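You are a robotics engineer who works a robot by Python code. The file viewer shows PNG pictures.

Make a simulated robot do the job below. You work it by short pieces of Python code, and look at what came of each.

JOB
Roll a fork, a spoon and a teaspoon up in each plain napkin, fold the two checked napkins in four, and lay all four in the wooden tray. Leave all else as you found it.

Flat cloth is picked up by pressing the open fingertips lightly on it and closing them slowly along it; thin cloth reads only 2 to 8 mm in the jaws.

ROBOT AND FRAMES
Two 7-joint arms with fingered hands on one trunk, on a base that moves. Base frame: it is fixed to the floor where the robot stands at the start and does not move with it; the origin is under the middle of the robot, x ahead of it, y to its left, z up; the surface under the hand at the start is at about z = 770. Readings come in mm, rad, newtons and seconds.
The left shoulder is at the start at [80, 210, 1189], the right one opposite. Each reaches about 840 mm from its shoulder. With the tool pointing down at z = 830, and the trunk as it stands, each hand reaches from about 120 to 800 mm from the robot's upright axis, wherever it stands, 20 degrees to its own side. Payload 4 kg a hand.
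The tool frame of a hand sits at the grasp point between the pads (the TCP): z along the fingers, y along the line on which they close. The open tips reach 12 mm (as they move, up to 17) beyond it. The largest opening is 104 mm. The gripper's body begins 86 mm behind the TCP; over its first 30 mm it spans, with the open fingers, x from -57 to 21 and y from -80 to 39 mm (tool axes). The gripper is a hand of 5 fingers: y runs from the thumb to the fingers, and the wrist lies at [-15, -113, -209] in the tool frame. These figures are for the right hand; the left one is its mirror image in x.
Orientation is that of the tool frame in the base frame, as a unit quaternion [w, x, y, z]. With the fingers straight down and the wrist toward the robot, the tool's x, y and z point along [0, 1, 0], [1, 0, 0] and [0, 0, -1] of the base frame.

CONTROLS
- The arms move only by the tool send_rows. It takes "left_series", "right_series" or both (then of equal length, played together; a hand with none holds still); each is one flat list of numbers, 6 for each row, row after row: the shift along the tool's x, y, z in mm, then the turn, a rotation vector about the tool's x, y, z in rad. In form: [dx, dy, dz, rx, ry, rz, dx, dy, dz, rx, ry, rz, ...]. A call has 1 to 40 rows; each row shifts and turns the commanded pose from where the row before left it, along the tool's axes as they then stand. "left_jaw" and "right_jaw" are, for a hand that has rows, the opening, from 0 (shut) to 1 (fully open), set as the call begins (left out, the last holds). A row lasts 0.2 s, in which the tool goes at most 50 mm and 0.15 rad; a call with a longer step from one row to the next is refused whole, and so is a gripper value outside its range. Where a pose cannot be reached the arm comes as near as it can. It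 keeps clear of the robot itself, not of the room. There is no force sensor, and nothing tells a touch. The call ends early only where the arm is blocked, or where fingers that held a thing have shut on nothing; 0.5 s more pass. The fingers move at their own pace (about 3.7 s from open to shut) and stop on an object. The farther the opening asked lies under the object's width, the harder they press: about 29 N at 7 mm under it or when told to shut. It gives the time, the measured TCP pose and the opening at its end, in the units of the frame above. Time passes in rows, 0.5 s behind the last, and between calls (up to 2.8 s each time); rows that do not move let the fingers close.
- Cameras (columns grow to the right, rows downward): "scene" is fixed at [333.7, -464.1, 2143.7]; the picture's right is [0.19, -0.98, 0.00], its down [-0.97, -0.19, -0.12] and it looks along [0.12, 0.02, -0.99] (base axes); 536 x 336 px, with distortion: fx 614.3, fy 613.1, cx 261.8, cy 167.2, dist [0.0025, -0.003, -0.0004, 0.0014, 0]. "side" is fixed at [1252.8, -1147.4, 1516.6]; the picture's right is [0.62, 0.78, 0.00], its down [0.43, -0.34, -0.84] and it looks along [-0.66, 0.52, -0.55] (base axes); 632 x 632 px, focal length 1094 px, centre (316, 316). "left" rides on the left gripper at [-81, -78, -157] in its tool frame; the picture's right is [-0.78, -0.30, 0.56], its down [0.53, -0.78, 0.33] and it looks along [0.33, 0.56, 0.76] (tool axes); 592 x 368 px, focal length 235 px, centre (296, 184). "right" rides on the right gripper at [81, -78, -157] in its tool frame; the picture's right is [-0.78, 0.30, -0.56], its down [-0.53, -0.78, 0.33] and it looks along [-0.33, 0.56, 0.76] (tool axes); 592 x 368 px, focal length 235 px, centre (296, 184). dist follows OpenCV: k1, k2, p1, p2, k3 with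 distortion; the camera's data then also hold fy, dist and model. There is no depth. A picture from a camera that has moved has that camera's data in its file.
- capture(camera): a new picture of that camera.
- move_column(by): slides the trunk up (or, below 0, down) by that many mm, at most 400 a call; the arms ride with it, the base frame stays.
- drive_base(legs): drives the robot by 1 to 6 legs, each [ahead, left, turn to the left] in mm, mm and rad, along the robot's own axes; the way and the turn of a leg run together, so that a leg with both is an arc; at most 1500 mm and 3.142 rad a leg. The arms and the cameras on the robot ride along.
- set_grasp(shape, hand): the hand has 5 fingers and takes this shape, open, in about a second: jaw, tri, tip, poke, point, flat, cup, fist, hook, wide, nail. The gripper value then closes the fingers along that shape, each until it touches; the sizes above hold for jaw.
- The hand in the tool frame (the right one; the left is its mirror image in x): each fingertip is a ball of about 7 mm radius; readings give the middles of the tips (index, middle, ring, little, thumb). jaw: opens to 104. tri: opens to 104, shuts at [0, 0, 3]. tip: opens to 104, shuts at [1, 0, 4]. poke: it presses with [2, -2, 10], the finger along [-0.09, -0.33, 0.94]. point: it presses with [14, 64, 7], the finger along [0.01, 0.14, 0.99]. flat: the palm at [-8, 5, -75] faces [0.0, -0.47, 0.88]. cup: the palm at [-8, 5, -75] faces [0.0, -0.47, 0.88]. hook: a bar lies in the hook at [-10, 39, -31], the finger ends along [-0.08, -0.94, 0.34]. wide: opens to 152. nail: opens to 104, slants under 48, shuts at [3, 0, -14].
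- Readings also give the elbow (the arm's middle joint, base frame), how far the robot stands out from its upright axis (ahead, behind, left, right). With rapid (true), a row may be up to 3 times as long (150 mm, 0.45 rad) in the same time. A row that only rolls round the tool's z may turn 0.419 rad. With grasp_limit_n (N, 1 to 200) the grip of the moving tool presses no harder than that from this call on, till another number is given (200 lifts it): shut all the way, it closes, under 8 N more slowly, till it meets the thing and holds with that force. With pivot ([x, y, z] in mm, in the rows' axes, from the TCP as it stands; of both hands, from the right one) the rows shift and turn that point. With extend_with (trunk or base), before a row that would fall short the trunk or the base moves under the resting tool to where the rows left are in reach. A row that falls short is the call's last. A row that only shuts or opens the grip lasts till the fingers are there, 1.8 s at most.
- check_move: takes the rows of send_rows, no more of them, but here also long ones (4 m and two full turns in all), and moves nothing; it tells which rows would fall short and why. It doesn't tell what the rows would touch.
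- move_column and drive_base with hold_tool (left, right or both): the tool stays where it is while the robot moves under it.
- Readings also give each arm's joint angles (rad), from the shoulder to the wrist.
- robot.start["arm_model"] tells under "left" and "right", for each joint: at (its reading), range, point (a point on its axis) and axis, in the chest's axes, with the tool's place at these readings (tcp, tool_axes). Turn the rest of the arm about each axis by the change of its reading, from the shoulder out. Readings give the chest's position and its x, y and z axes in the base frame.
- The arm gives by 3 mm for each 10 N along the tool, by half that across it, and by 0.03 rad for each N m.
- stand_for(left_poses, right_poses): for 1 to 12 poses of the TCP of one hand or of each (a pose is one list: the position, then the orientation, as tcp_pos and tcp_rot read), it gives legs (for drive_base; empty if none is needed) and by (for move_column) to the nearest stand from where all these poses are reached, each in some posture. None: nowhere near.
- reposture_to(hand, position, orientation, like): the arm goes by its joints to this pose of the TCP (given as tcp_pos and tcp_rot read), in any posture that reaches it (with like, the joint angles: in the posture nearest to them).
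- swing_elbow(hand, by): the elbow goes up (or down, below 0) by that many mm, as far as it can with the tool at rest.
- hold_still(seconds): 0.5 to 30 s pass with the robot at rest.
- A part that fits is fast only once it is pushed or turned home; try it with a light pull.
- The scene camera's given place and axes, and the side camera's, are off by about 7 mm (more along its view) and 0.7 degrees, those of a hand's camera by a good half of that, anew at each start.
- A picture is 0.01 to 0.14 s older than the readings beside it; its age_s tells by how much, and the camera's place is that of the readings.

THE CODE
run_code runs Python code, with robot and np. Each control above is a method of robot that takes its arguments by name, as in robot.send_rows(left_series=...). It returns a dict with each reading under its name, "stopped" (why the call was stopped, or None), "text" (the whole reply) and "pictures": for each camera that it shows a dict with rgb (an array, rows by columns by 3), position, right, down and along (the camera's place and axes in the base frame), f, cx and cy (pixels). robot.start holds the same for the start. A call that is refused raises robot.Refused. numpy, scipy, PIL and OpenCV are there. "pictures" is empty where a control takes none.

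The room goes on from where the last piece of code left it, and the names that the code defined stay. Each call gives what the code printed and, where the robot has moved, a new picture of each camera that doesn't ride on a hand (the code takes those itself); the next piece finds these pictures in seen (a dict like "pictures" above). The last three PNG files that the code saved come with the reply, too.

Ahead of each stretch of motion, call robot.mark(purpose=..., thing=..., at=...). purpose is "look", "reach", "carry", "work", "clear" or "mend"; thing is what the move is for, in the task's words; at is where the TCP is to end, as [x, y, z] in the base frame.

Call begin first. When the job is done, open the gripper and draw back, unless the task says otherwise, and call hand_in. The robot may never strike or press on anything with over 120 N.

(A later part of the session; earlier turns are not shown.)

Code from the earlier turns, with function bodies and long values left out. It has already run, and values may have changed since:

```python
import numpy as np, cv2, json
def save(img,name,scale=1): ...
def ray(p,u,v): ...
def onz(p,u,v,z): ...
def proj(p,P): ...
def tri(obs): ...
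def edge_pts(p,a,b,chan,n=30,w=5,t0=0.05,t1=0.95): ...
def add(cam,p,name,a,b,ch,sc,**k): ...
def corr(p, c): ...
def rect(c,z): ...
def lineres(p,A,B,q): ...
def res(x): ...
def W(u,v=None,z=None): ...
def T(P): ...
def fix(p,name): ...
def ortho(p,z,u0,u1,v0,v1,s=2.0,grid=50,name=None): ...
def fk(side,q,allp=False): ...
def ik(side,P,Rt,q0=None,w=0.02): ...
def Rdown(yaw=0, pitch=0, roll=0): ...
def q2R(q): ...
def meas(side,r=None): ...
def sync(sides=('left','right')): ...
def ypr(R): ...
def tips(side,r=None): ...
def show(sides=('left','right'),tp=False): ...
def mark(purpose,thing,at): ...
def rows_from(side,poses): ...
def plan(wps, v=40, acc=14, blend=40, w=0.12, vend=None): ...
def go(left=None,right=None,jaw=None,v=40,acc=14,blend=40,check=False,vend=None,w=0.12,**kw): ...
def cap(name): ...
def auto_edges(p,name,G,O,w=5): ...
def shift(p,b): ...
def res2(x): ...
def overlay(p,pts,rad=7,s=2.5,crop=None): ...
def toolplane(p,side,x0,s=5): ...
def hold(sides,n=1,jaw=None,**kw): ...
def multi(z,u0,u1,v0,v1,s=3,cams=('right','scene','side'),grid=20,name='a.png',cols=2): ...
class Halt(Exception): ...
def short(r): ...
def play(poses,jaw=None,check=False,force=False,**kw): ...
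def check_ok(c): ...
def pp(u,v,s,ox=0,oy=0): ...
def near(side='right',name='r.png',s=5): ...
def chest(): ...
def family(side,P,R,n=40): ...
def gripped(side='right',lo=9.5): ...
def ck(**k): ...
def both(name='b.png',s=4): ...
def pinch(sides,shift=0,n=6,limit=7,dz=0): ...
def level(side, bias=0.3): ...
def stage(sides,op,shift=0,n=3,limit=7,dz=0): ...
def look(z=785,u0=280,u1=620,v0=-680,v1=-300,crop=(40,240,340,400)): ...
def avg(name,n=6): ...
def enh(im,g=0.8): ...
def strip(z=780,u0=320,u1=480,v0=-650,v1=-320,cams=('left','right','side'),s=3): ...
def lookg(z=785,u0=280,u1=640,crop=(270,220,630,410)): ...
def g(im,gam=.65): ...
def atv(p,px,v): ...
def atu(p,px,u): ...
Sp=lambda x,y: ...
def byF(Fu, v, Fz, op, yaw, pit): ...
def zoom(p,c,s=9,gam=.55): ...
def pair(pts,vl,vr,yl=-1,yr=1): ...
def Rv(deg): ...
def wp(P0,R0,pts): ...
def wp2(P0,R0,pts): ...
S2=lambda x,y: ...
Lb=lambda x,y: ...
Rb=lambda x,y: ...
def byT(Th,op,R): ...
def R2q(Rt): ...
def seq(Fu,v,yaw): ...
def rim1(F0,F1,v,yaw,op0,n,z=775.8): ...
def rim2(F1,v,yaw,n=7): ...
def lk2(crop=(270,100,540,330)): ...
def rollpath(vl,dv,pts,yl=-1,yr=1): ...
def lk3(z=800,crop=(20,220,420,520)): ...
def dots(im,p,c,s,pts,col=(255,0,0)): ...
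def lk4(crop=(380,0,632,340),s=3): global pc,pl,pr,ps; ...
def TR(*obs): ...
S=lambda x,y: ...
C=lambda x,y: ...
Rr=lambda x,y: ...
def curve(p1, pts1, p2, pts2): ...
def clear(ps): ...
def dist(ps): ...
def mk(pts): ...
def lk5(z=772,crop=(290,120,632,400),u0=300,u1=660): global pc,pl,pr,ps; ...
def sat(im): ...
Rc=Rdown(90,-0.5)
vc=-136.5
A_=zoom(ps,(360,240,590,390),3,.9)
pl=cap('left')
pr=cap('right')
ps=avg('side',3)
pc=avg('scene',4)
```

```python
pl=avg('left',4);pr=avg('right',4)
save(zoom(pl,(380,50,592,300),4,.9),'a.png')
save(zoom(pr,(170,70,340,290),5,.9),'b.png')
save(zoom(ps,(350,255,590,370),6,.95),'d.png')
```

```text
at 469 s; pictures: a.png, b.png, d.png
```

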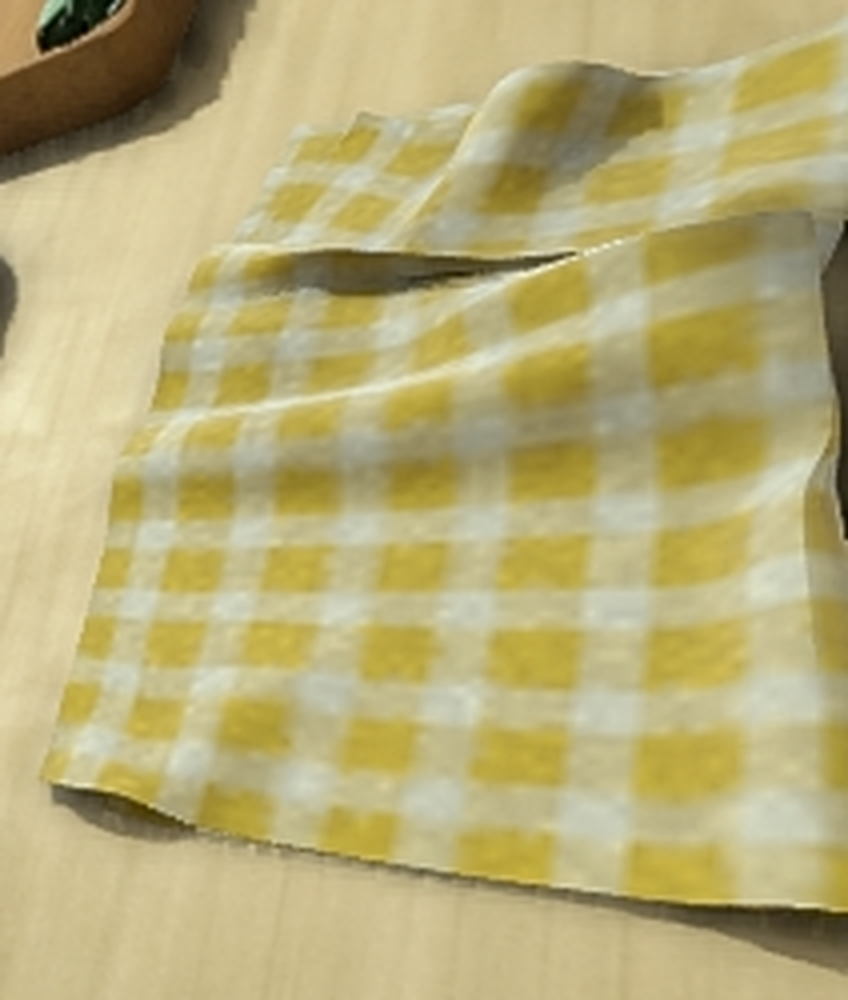

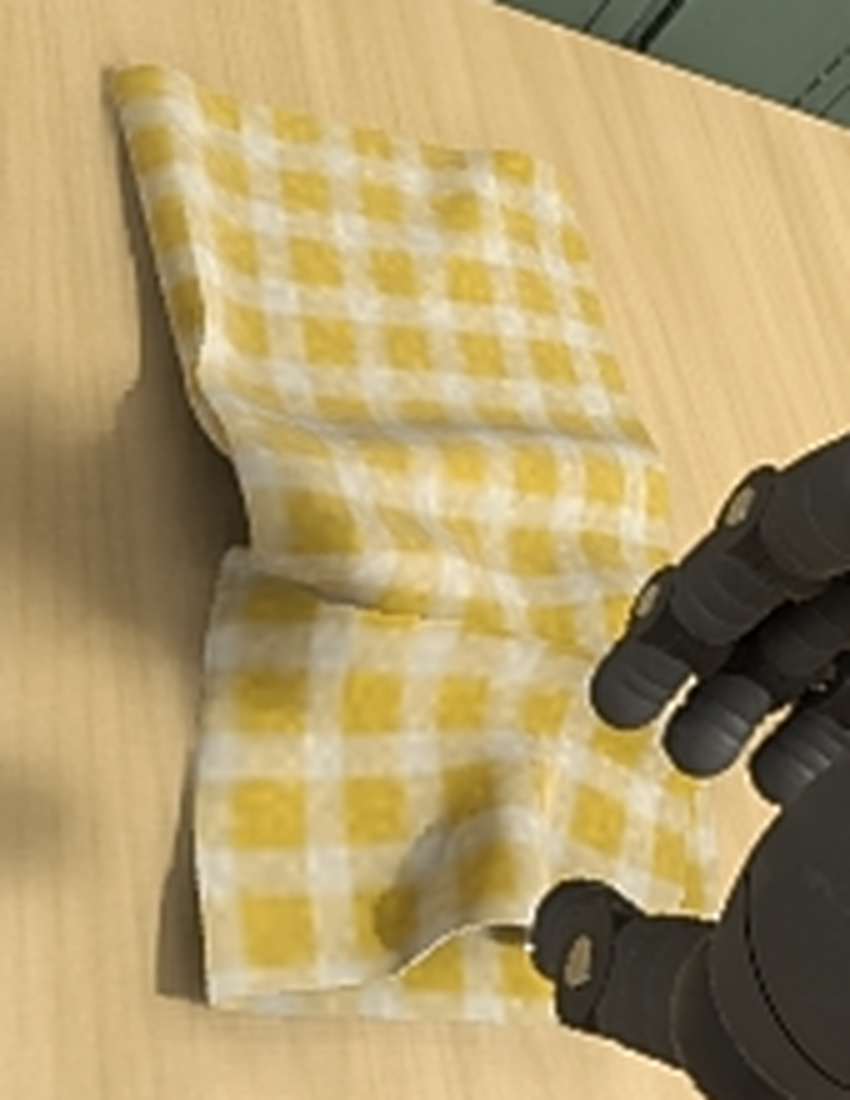

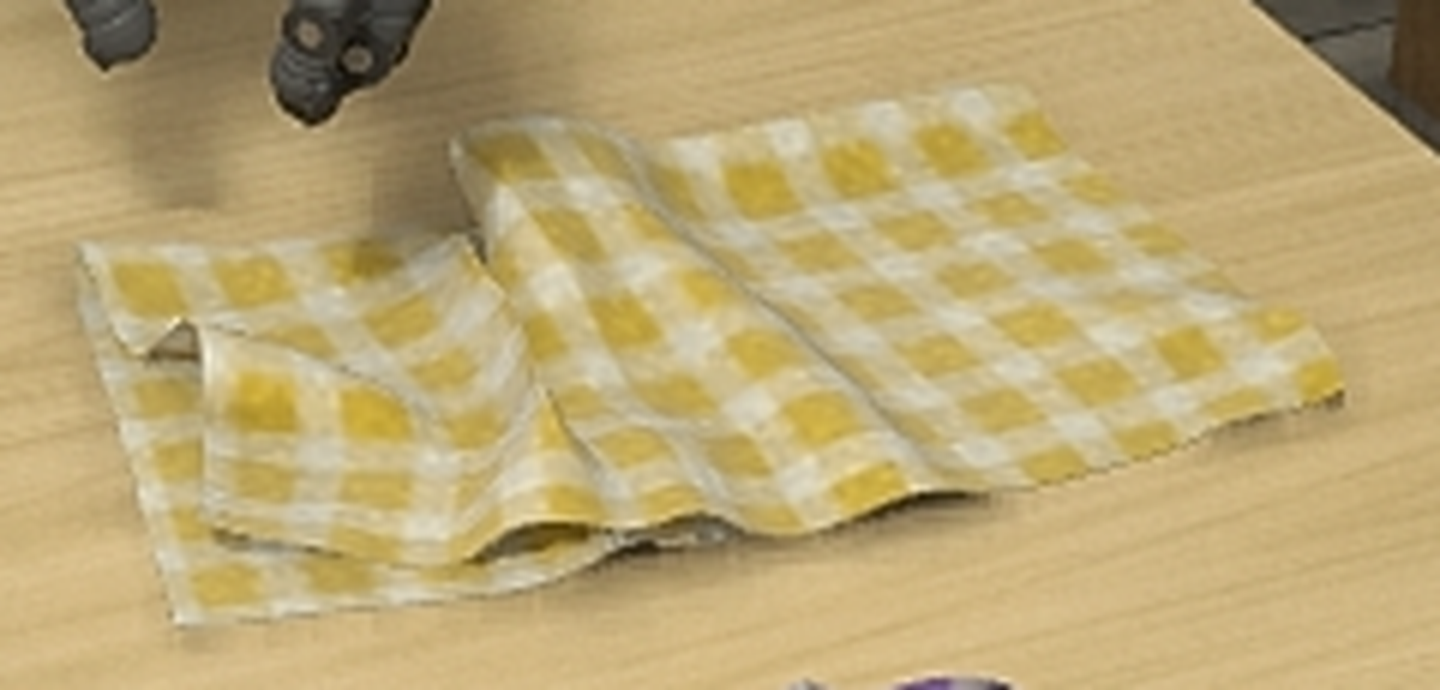

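```python
S=lambda x,y:(ps,pp(x,y,6,350,255));Rr=lambda x,y:(pr,pp(x,y,5,170,70));Ll=lambda x,y:(pl,pp(x,y,4,380,50))
print('left far corner',TR(S(1343,392),Ll(45,778),Rr(545,160)))
print('wave peak',TR(S(195,322),Rr(490,925),Ll(560,65)),TR(S(195,322),Rr(490,925)))
print('wave foot',TR(S(148,355),Rr(395,975)))
print('crease right',TR(S(80,245),Rr(210,1003)))
print('top right corner',TR(S(210,522),Ll(362,113)))
print('bot right corner',TR(S(175,622),Ll(298,125)))
print('ridge',TR(S(460,135),Rr(255,565),Ll(812,212)))
```

```text
left far corner (array([574.6, -20.9, 774.2]), [4.0, 4.2, 5.2])
wave peak (array([ 487.8, -245.2,  791.4]), [0.6, 0.2, 0.6]) (array([ 488. , -245. ,  790.9]), [0.3, 0.3])
wave foot (array([ 473.4, -249.2,  775.1]), [0.8, 0.8])
crease right (array([ 434.4, -247.1,  779.7]), [0.6, 0.6])
top right corner (array([ 537.8, -266.2,  779.3]), [2.1, 2.1])
bot right corner (array([ 559.2, -282.8,  772. ]), [1.0, 1.0])
ridge (array([ 447.9, -165.4,  795.6]), [2.1, 2.0, 1.6])
at 469 s; pictures: none, as the robot has not moved
```

```python
mark('mend','yellow checked napkin',(495,-236,784))
R=Rdown(-12,-0.5)
go(right=[((494,-236,815),Rdown(0,-1)),((495,-236,784),R)],jaw={'right':52},v=30,acc=12,vend=5,blend=15,w=0.14,grasp_limit_n=10)
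show(['right'],True)
hold(['right'],1,jaw={'right':0},grasp_limit_n=10)
show(['right'],True)
pl=cap('left');pr=cap('right');ps=cap('side')
save(np.hstack([g(pl['rgb'],.75),g(pr['rgb'],.75)]),'b.png',1.35)
save(zoom(ps,(330,215,590,370),5,.95),'d.png')
```

```text
t 471.4 stopped None chest [  23. -319. 1189.]
  right [ 495.1 -235.5  783.8] [-11.9  -0.6   0.1] err [ 0.1  0.5 -0.2] [ 0.1 -0.1  0.1] open 50.5 q [-0.74  0.47 -0.13  1.3  -0.51 -1.44  1.06]
    tool tips [[5.2, 33.4, 3.9], [-11.0, 33.6, 3.9], [-27.1, 33.7, -0.3], [-42.6, 35.5, -11.5], [0.0, -34.0, 3.5]]
    tips [[528.9, -237.4, 780.2], [525.7, -253.2, 780.2], [522.4, -269.0, 784.4], [520.9, -284.5, 795.6], [461.8, -228.5, 780.0]]
t 473.9 stopped None chest [  23. -319. 1189.]
  right [ 495.  -235.6  784.8] [-11.8  -0.5   0.2] err [-0.   0.4  0.8] [0.2 0.  0.2] open 0.0 q [-0.73  0.47 -0.13  1.31 -0.51 -1.44  1.06]
    tool tips [[7.5, 3.8, 4.6], [-11.0, 4.7, 5.2], [-28.2, -0.4, 0.4], [-42.5, 1.7, -12.3], [-1.1, -10.8, 4.8]]
    tips [[500.3, -229.0, 780.3], [497.4, -247.3, 779.6], [488.8, -263.1, 784.3], [487.8, -277.5, 797.0], [484.2, -234.4, 779.9]]
at 474 s; pictures: scene, side, b.png, d.png
```

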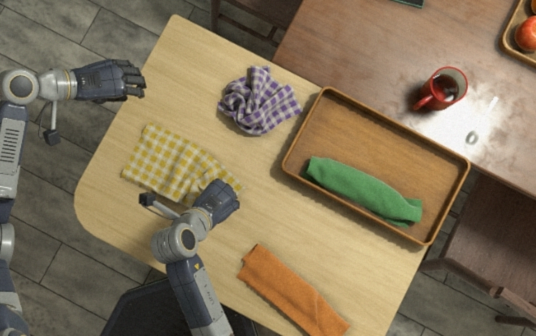

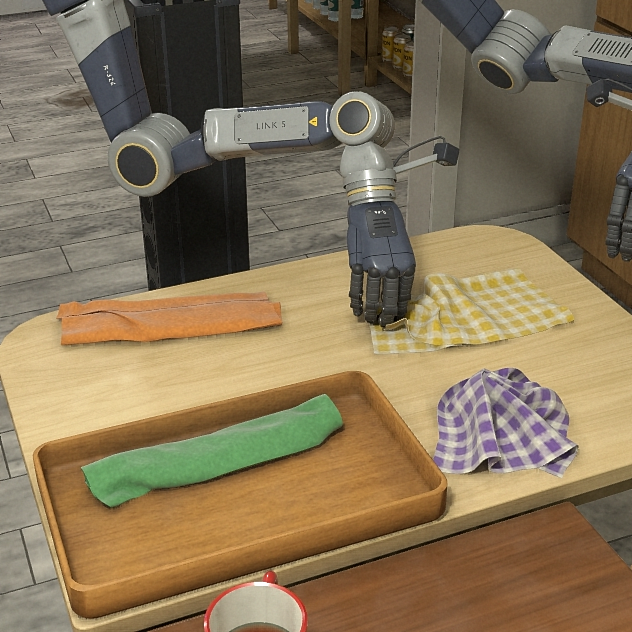

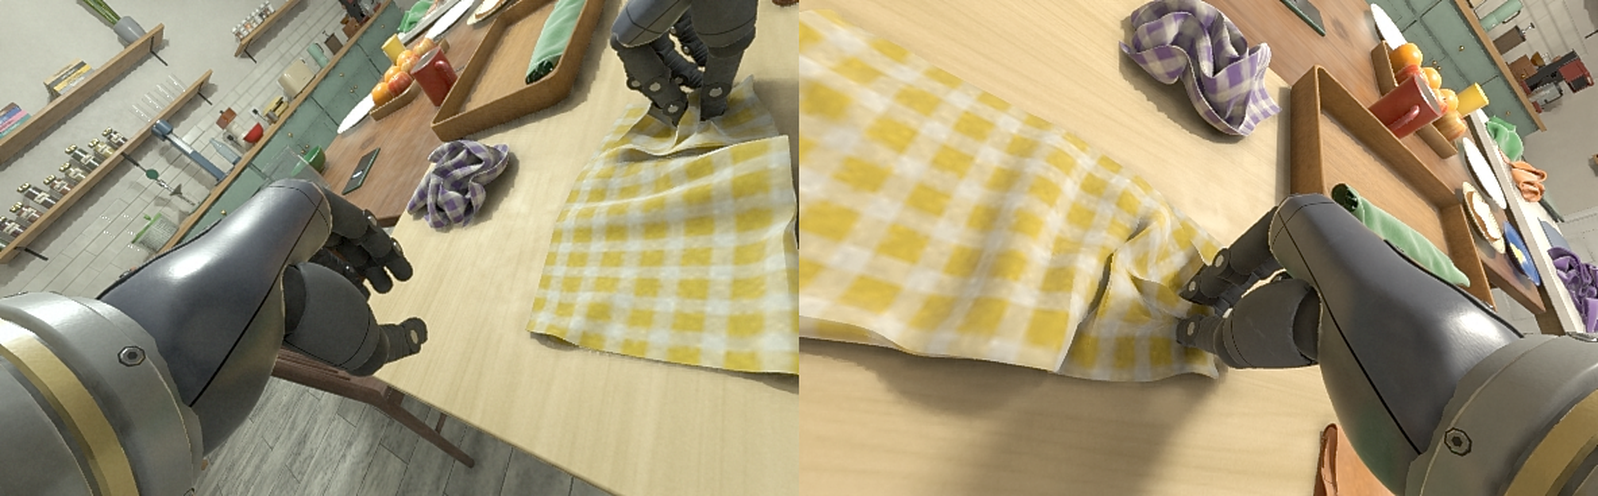

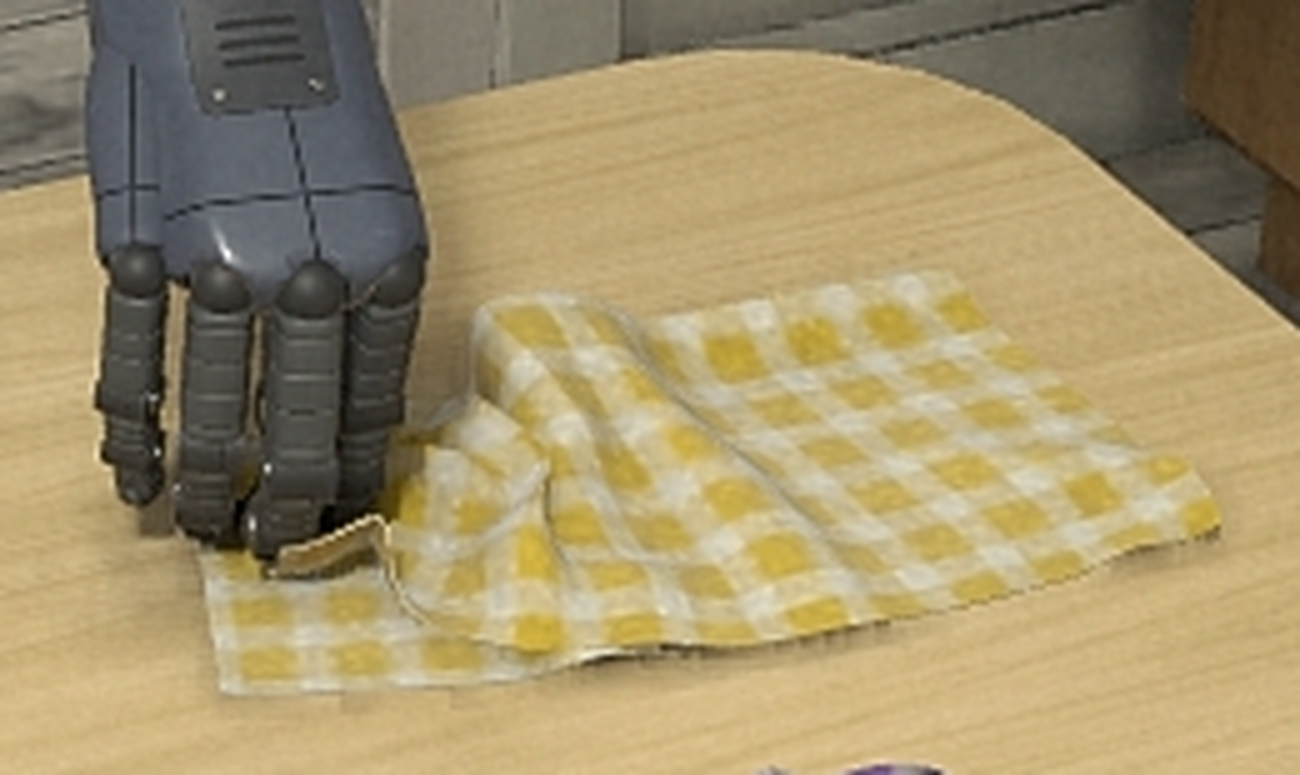

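```python
mark('mend','yellow checked napkin',(505,-270,1130))
go(right=[((495,-236,800),Rdown(-12,-0.5)),((495,-238,880),Rdown(-8,-8))],v=25,acc=5,vend=20,blend=10,grasp_limit_n=12)
show(['right'])
pl=cap('left');pr=cap('right');ps=cap('side')
save(np.hstack([g(pl['rgb'],.75),g(pr['rgb'],.75)]),'b.png',1.35)
save(zoom(ps,(330,150,590,370),4,.95),'d.png')
```

```text
t 475.9 stopped None chest [  23. -319. 1189.]
  right [ 494.9 -237.5  880. ] [-7.8 -7.7 -0.1] err [-0.1  0.5  0. ] [ 0.2  0.3 -0.1] open 0.0 q [-0.73  0.52 -0.18  1.54 -0.57 -1.6   0.9 ]
at 476 s; pictures: scene, side, b.png, d.png
```

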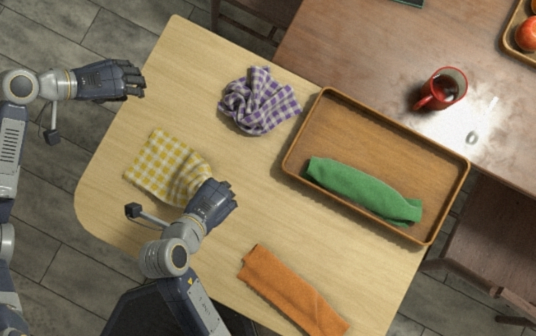

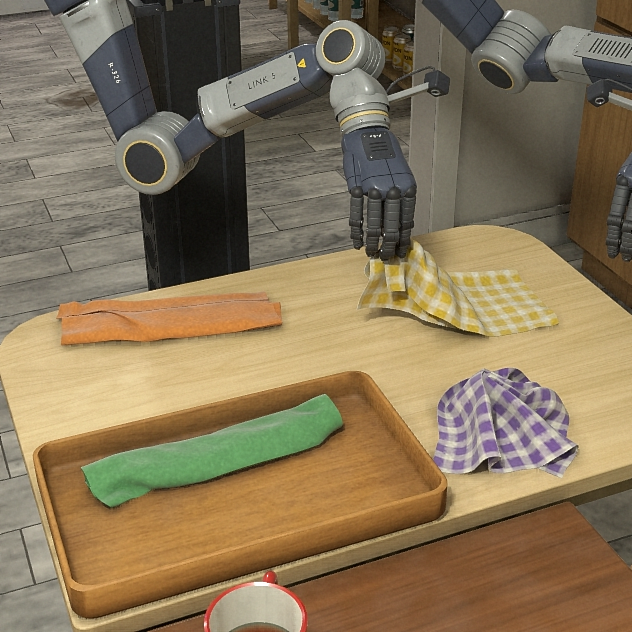

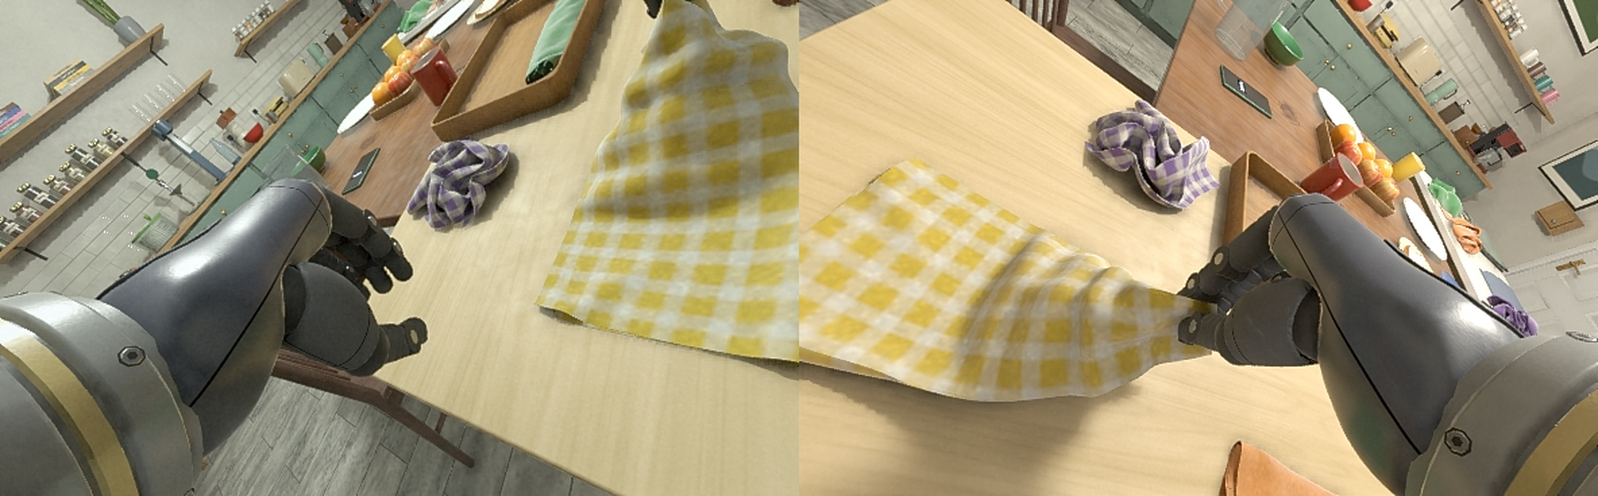

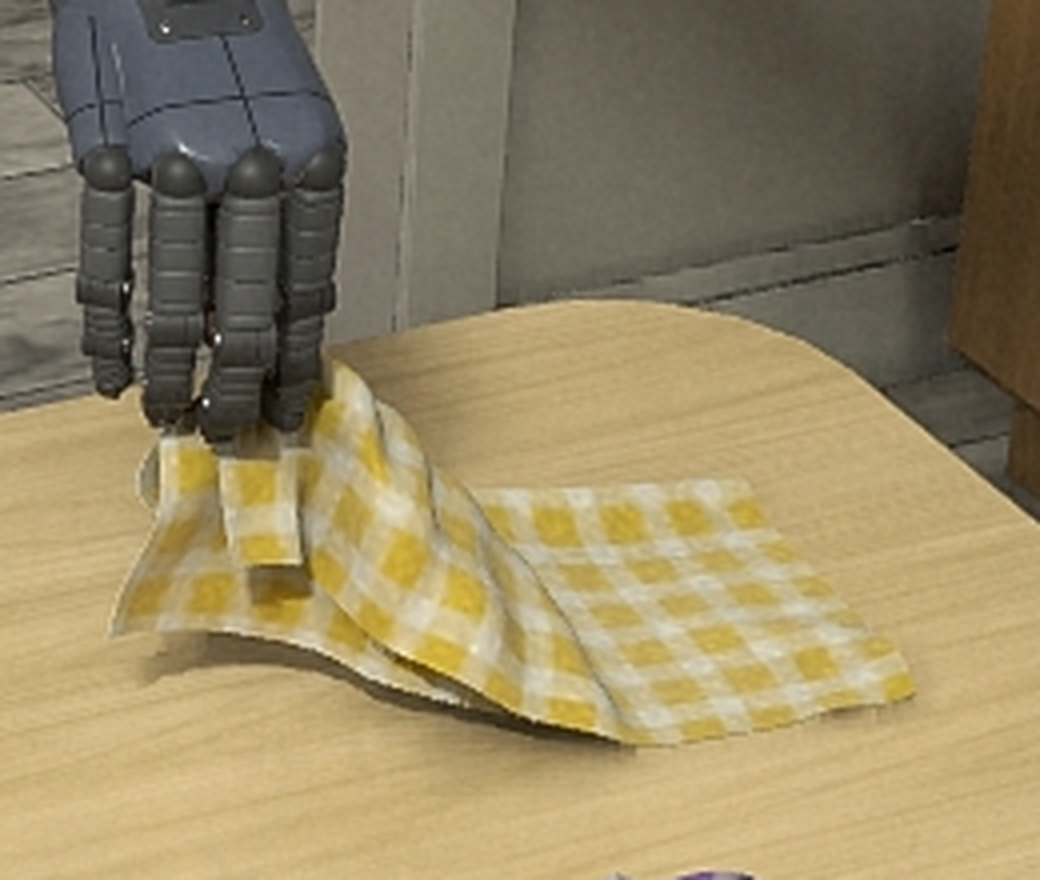

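```python
wp=[((490,-200,960),Rdown(0,-12)),((478,-150,1030),Rdown(12,-18))]
print(ck(right=wp,v=25,acc=8))
go(right=wp,v=25,acc=8,vend=5,blend=30,grasp_limit_n=12)
show(['right'])
pl=cap('left');pr=cap('right');ps=cap('side')
save(np.hstack([g(pl['rgb'],.75),g(pr['rgb'],.75)]),'b.png',1.35)
save(zoom(ps,(330,50,600,370),3,.95),'d.png')
```

```text
(10, ['every row is in reach'])
t 478.6 stopped None chest [  23. -319. 1189.]
  right [ 478.3 -149.8 1030.1] [ 12.3 -18.    0.1] err [0.3 0.2 0.1] [0.3 0.  0.1] open 0.0 q [-0.81  0.8  -0.26  1.61 -0.49 -1.66  0.62]
at 480 s; pictures: scene, side, b.png, d.png
```

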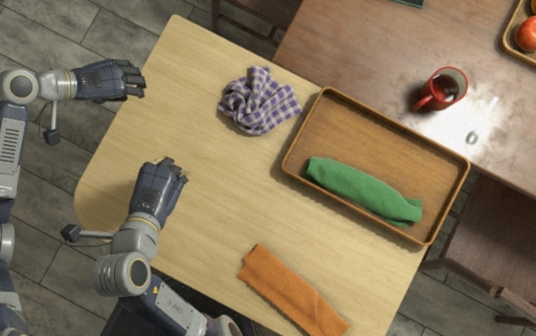

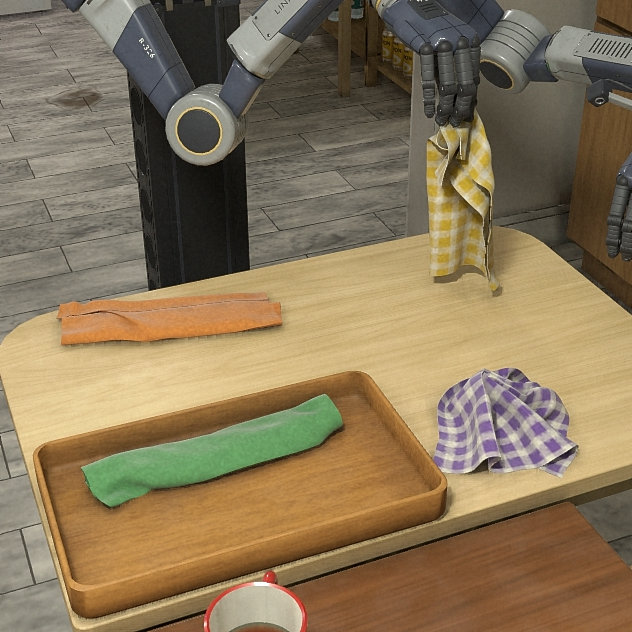

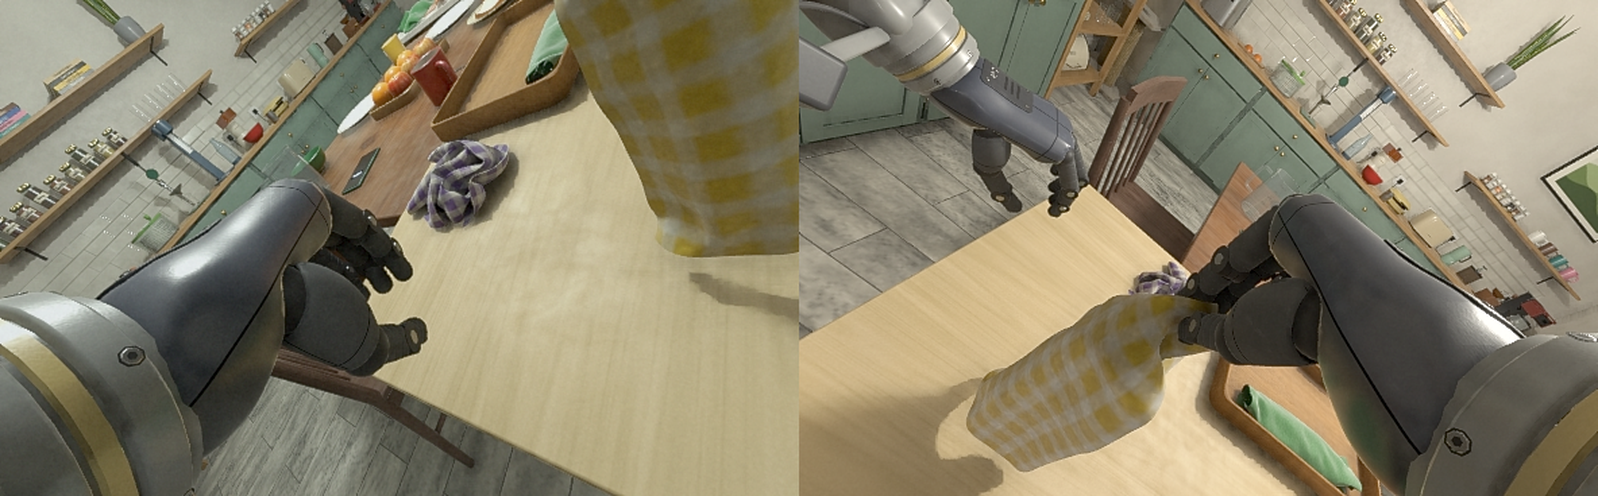

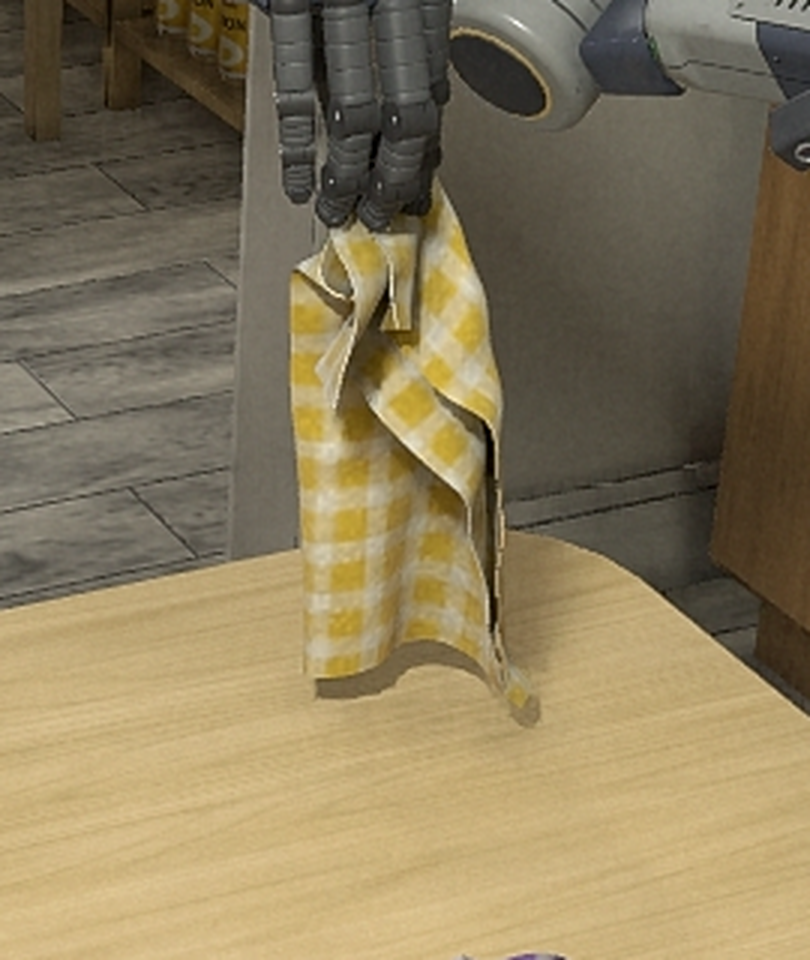

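```python
pl=avg('left',3);pr=avg('right',3);ps=avg('side',3)
save(zoom(pl,(400,0,592,250),4,.7),'a.png')
save(zoom(pr,(80,190,330,368),4,.7),'b.png')
save(zoom(ps,(400,200,530,310),8,.95),'d.png')
```

```text
at 482 s; pictures: a.png, b.png, d.png
```

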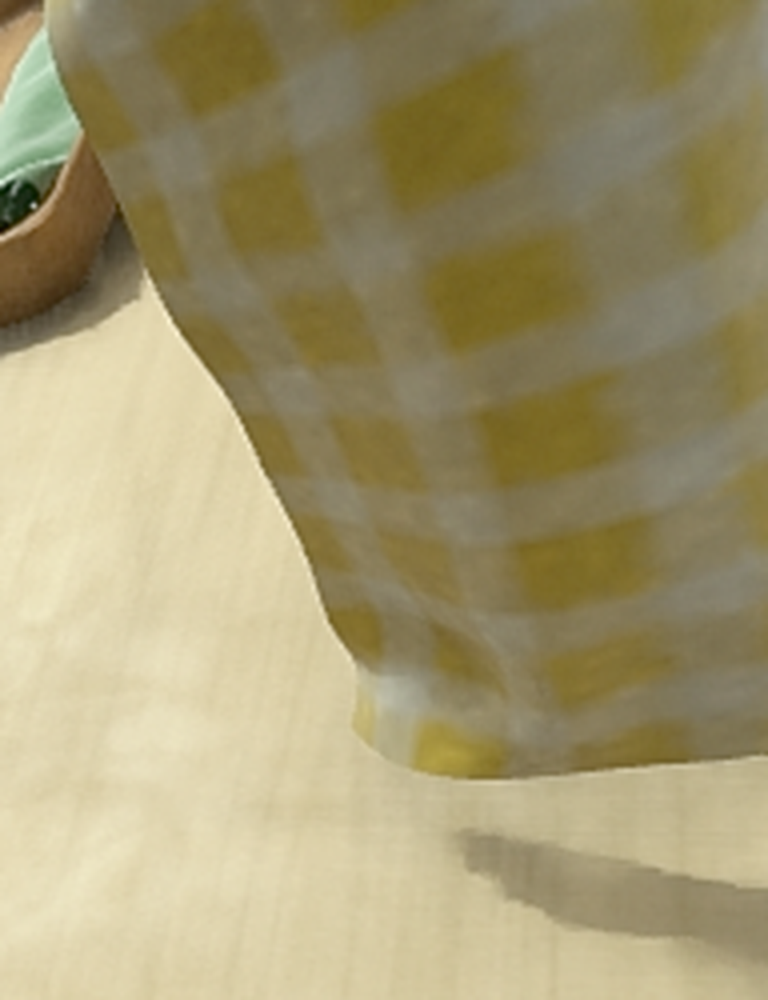

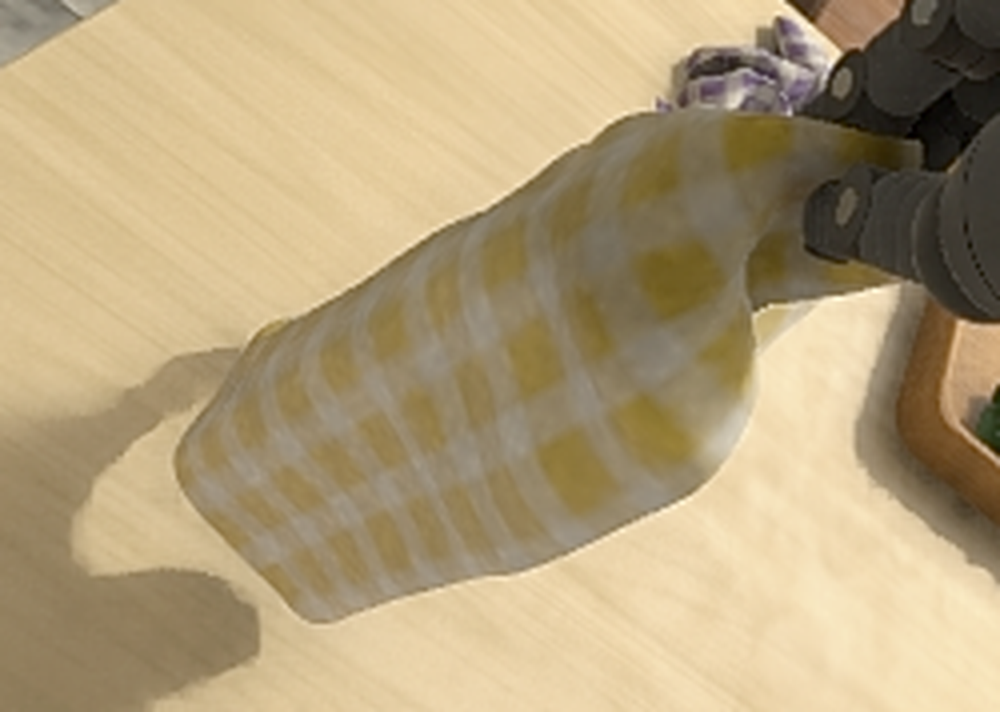

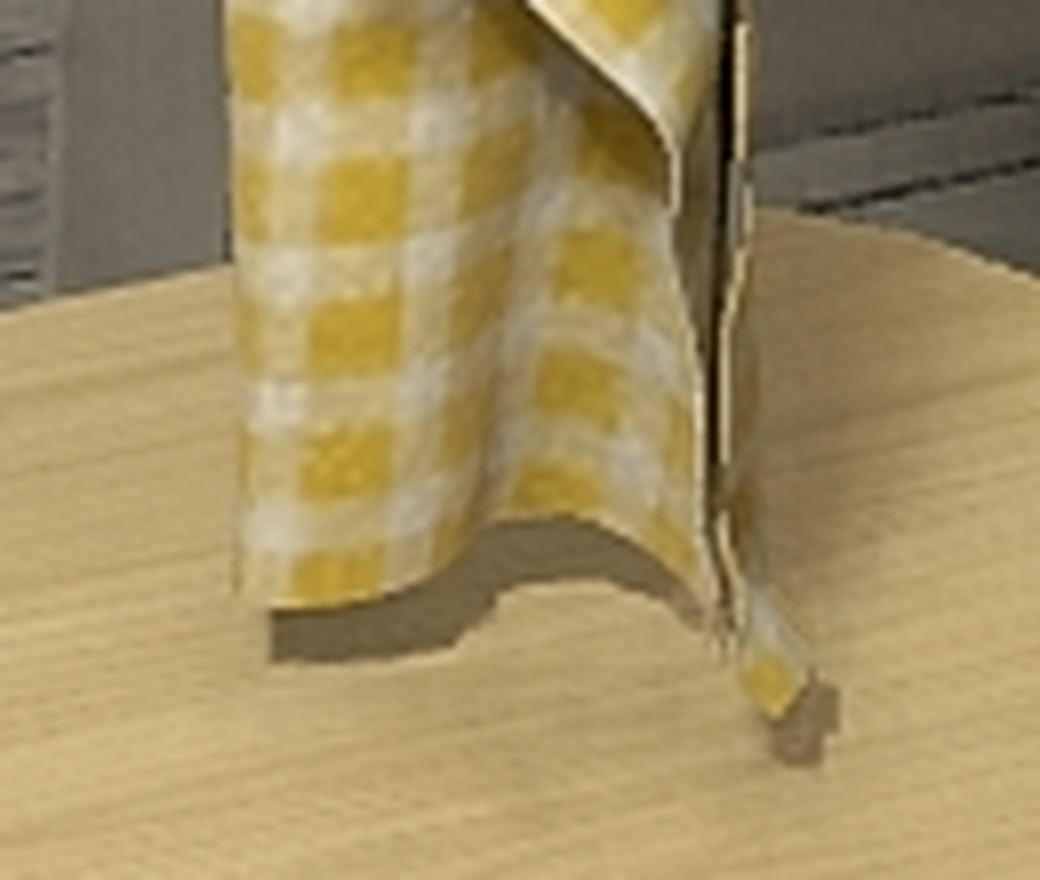

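```python
S=lambda x,y:(ps,pp(x,y,8,400,200));Rr=lambda x,y:(pr,pp(x,y,4,80,190));Ll=lambda x,y:(pl,pp(x,y,4,400,0))
print('crease corner',TR(S(240,605),Rr(315,622)))
print('free corner top',TR(S(775,715),Ll(355,735)))
print('mid',TR(S(560,512),Rr(178,465)))
for px in [(240,605),(350,603),(440,568),(500,520),(570,512),(650,560),(720,650),(775,715)]:
    print(px,T(onz(ps,*pp(*px,8,400,200),788)).round(0))
for y in (70,80,90,100):
  for p in (-15,-25):
    wp=[((400,-150,1045),Rdown(45,-25)),((275,-170,1045),Rdown(y,p)),((275,-170,1010),Rdown(y,p)),((420,-170,930),Rdown(y,p)),((545,-170,800),Rdown(y,-5))]
    print(y,p,ck(right=wp,v=30,acc=8))
```

```text
crease corner (array([ 431.1, -147.4,  785.3]), [1.4, 1.4])
free corner top (array([500.6, -89.6, 789.9]), [0.4, 0.4])
mid (array([439.5, -89. , 795. ]), [5.1, 5.1])
(240, 605) [ 434. -151.  788.]
(350, 603) [ 441. -134.  788.]
(440, 568) [ 436. -115.  788.]
(500, 520) [426. -98. 788.]
(570, 512) [428. -86. 788.]
(650, 560) [447. -82. 788.]
(720, 650) [477. -86. 788.]
(775, 715) [498. -88. 788.]
70 -15 (25, ['every row is in reach'])
70 -25 (25, ['every row is in reach'])
80 -15 (26, ['every row is in reach'])
80 -25 (26, ['every row is in reach'])
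90 -15 (27, ['every row is in reach'])
90 -25 (27, ['every row is in reach'])
100 -15 (29, ['every row is in reach'])
100 -25 (29, ['every row is in reach'])
at 482 s; pictures: scene, side
```

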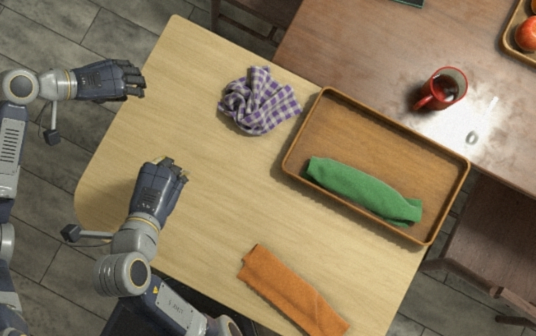

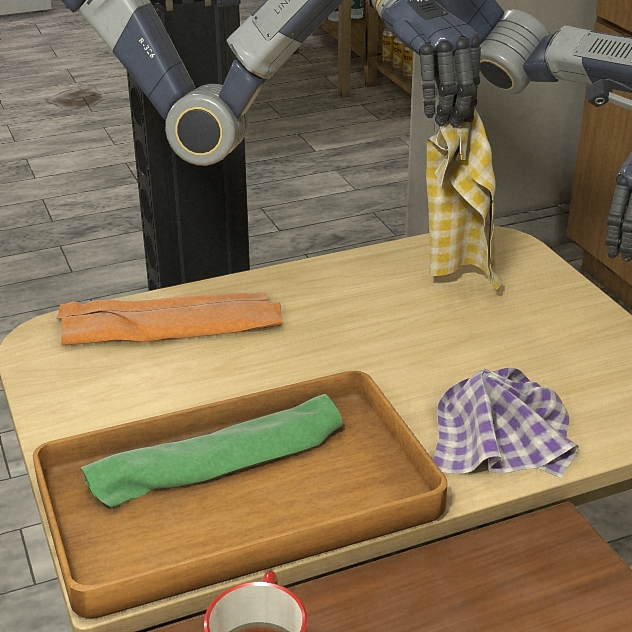

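```python
mark('mend','yellow checked napkin',(535,-190,795))
wp=[((400,-170,1040),Rdown(40,-18)),((305,-190,1035),Rdown(66,-18)),((305,-190,985),Rdown(68,-18))]
print(ck(right=wp,v=20,acc=5,vend=5))
go(right=wp,v=20,acc=5,vend=5,blend=25,w=0.1,grasp_limit_n=12)
show(['right'])
pl=cap('left');pr=cap('right');ps=cap('side')
save(np.hstack([g(pl['rgb'],.75),g(pr['rgb'],.75)]),'b.png',1.35)
save(zoom(ps,(230,30,500,330),3,.95),'d.png')
```

```text
(14, ['every row is in reach'])
t 484.8 stopped None chest [  23. -319. 1189.]
  right [ 305.1 -189.8  985.5] [ 67.9 -17.8   0.2] err [0.1 0.2 0.5] [-0.1  0.2  0.2] open 0.0 q [-0.65  0.3  -0.21  2.21  0.3  -1.56 -0.14]
at 486 s; pictures: scene, side, b.png, d.png
```

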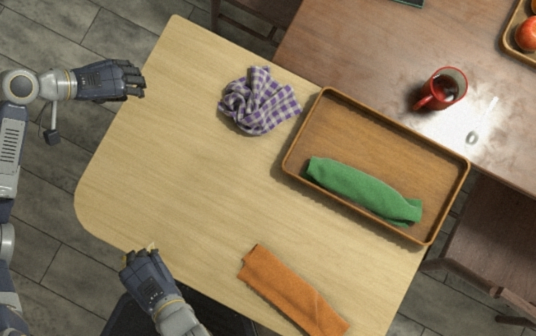

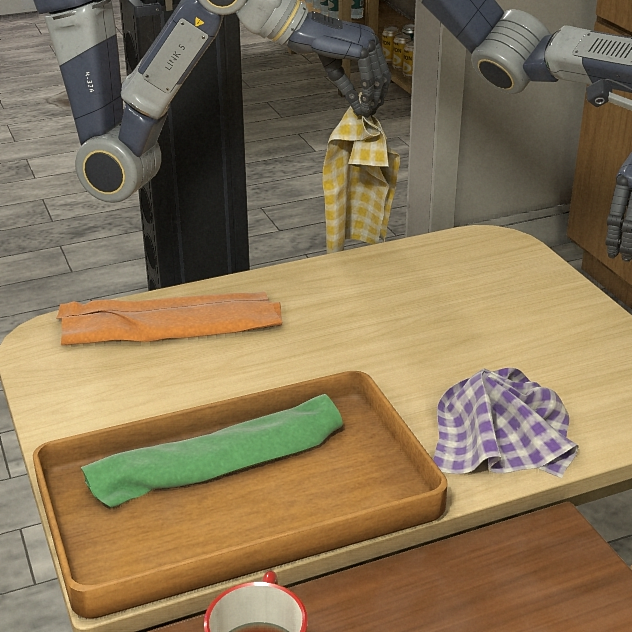

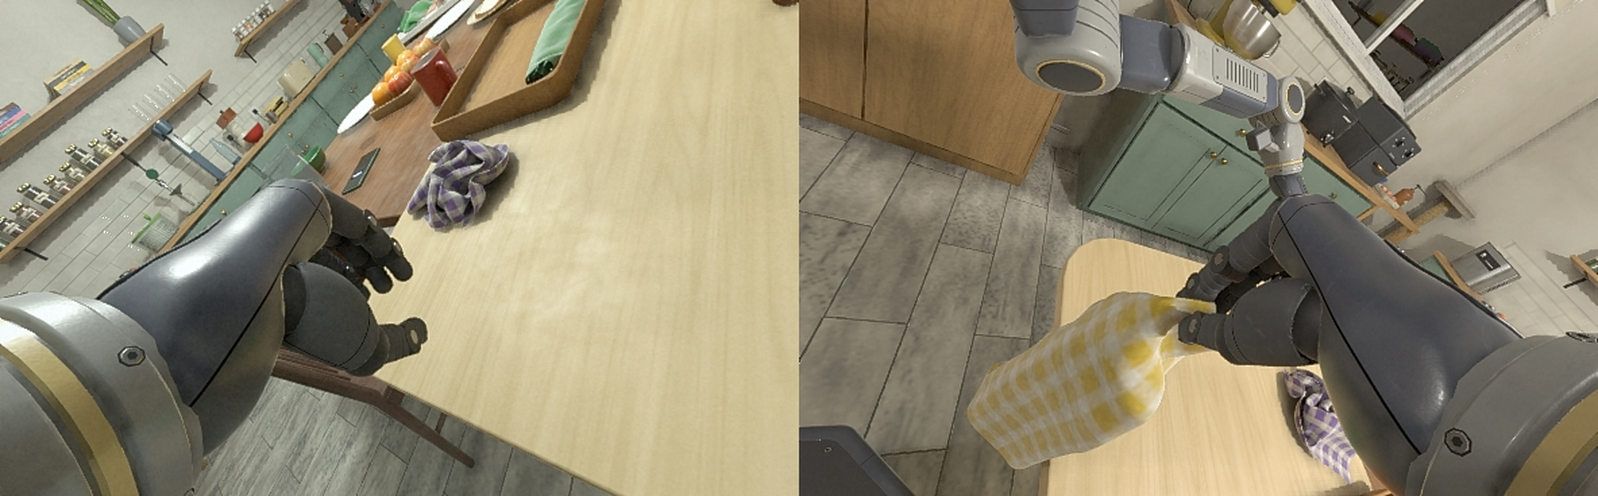

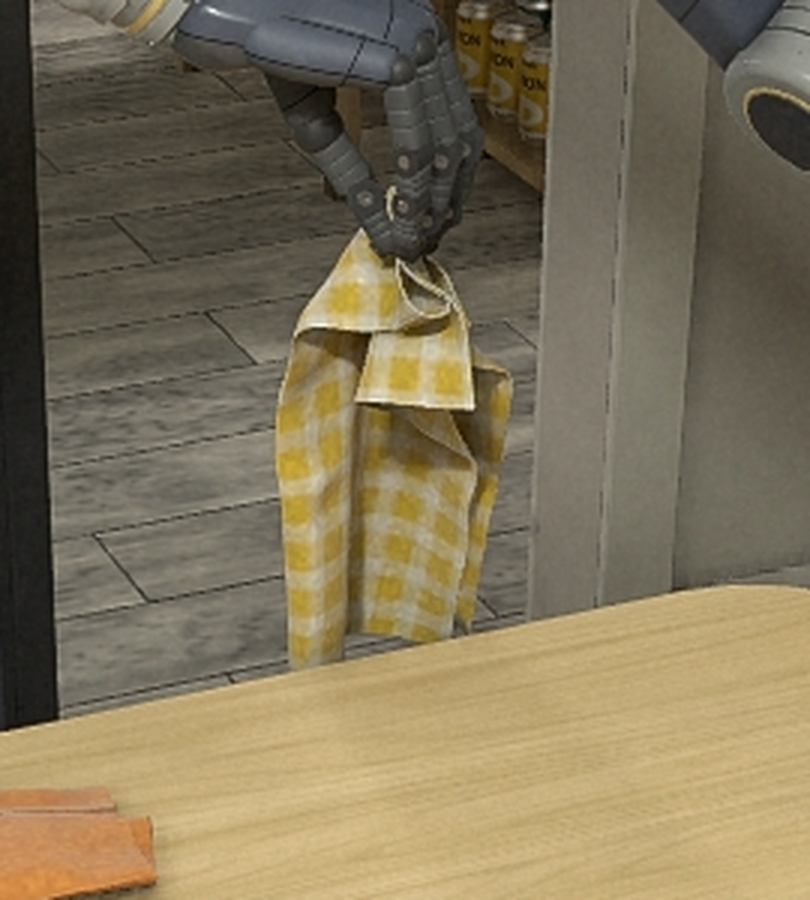

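```python
wp=[((365,-190,955),Rdown(70,-16)),((430,-190,885),Rdown(76,-12)),((485,-190,822),Rdown(84,-8))]
go(right=wp,v=20,acc=6,vend=8,blend=25,w=0.1,grasp_limit_n=12)
show(['right'])
def lk6(crop=(290,130,560,350)):
    global pl,pr,ps,pc
    pl=cap('left');pr=cap('right');ps=cap('side');pc=avg('scene',2)
    save(np.hstack([g(pl['rgb'],.75),g(pr['rgb'],.75)]),'b.png',1.35)
    save(zoom(ps,crop,4,.9),'d.png')
    ortho(pc,772,240,620,-360,0,2.4,name='a.png',grid=20)
lk6()
```

```text
t 490.3 stopped None chest [  23. -319. 1189.]
  right [ 485.3 -190.1  822.3] [84.  -7.9  0.2] err [ 0.3 -0.1  0.3] [0.  0.1 0.2] open 0.0 q [-0.39  0.56 -0.12  1.25  0.7  -1.34 -0.95]
at 491 s; pictures: scene, side, b.png, d.png, a.png
```

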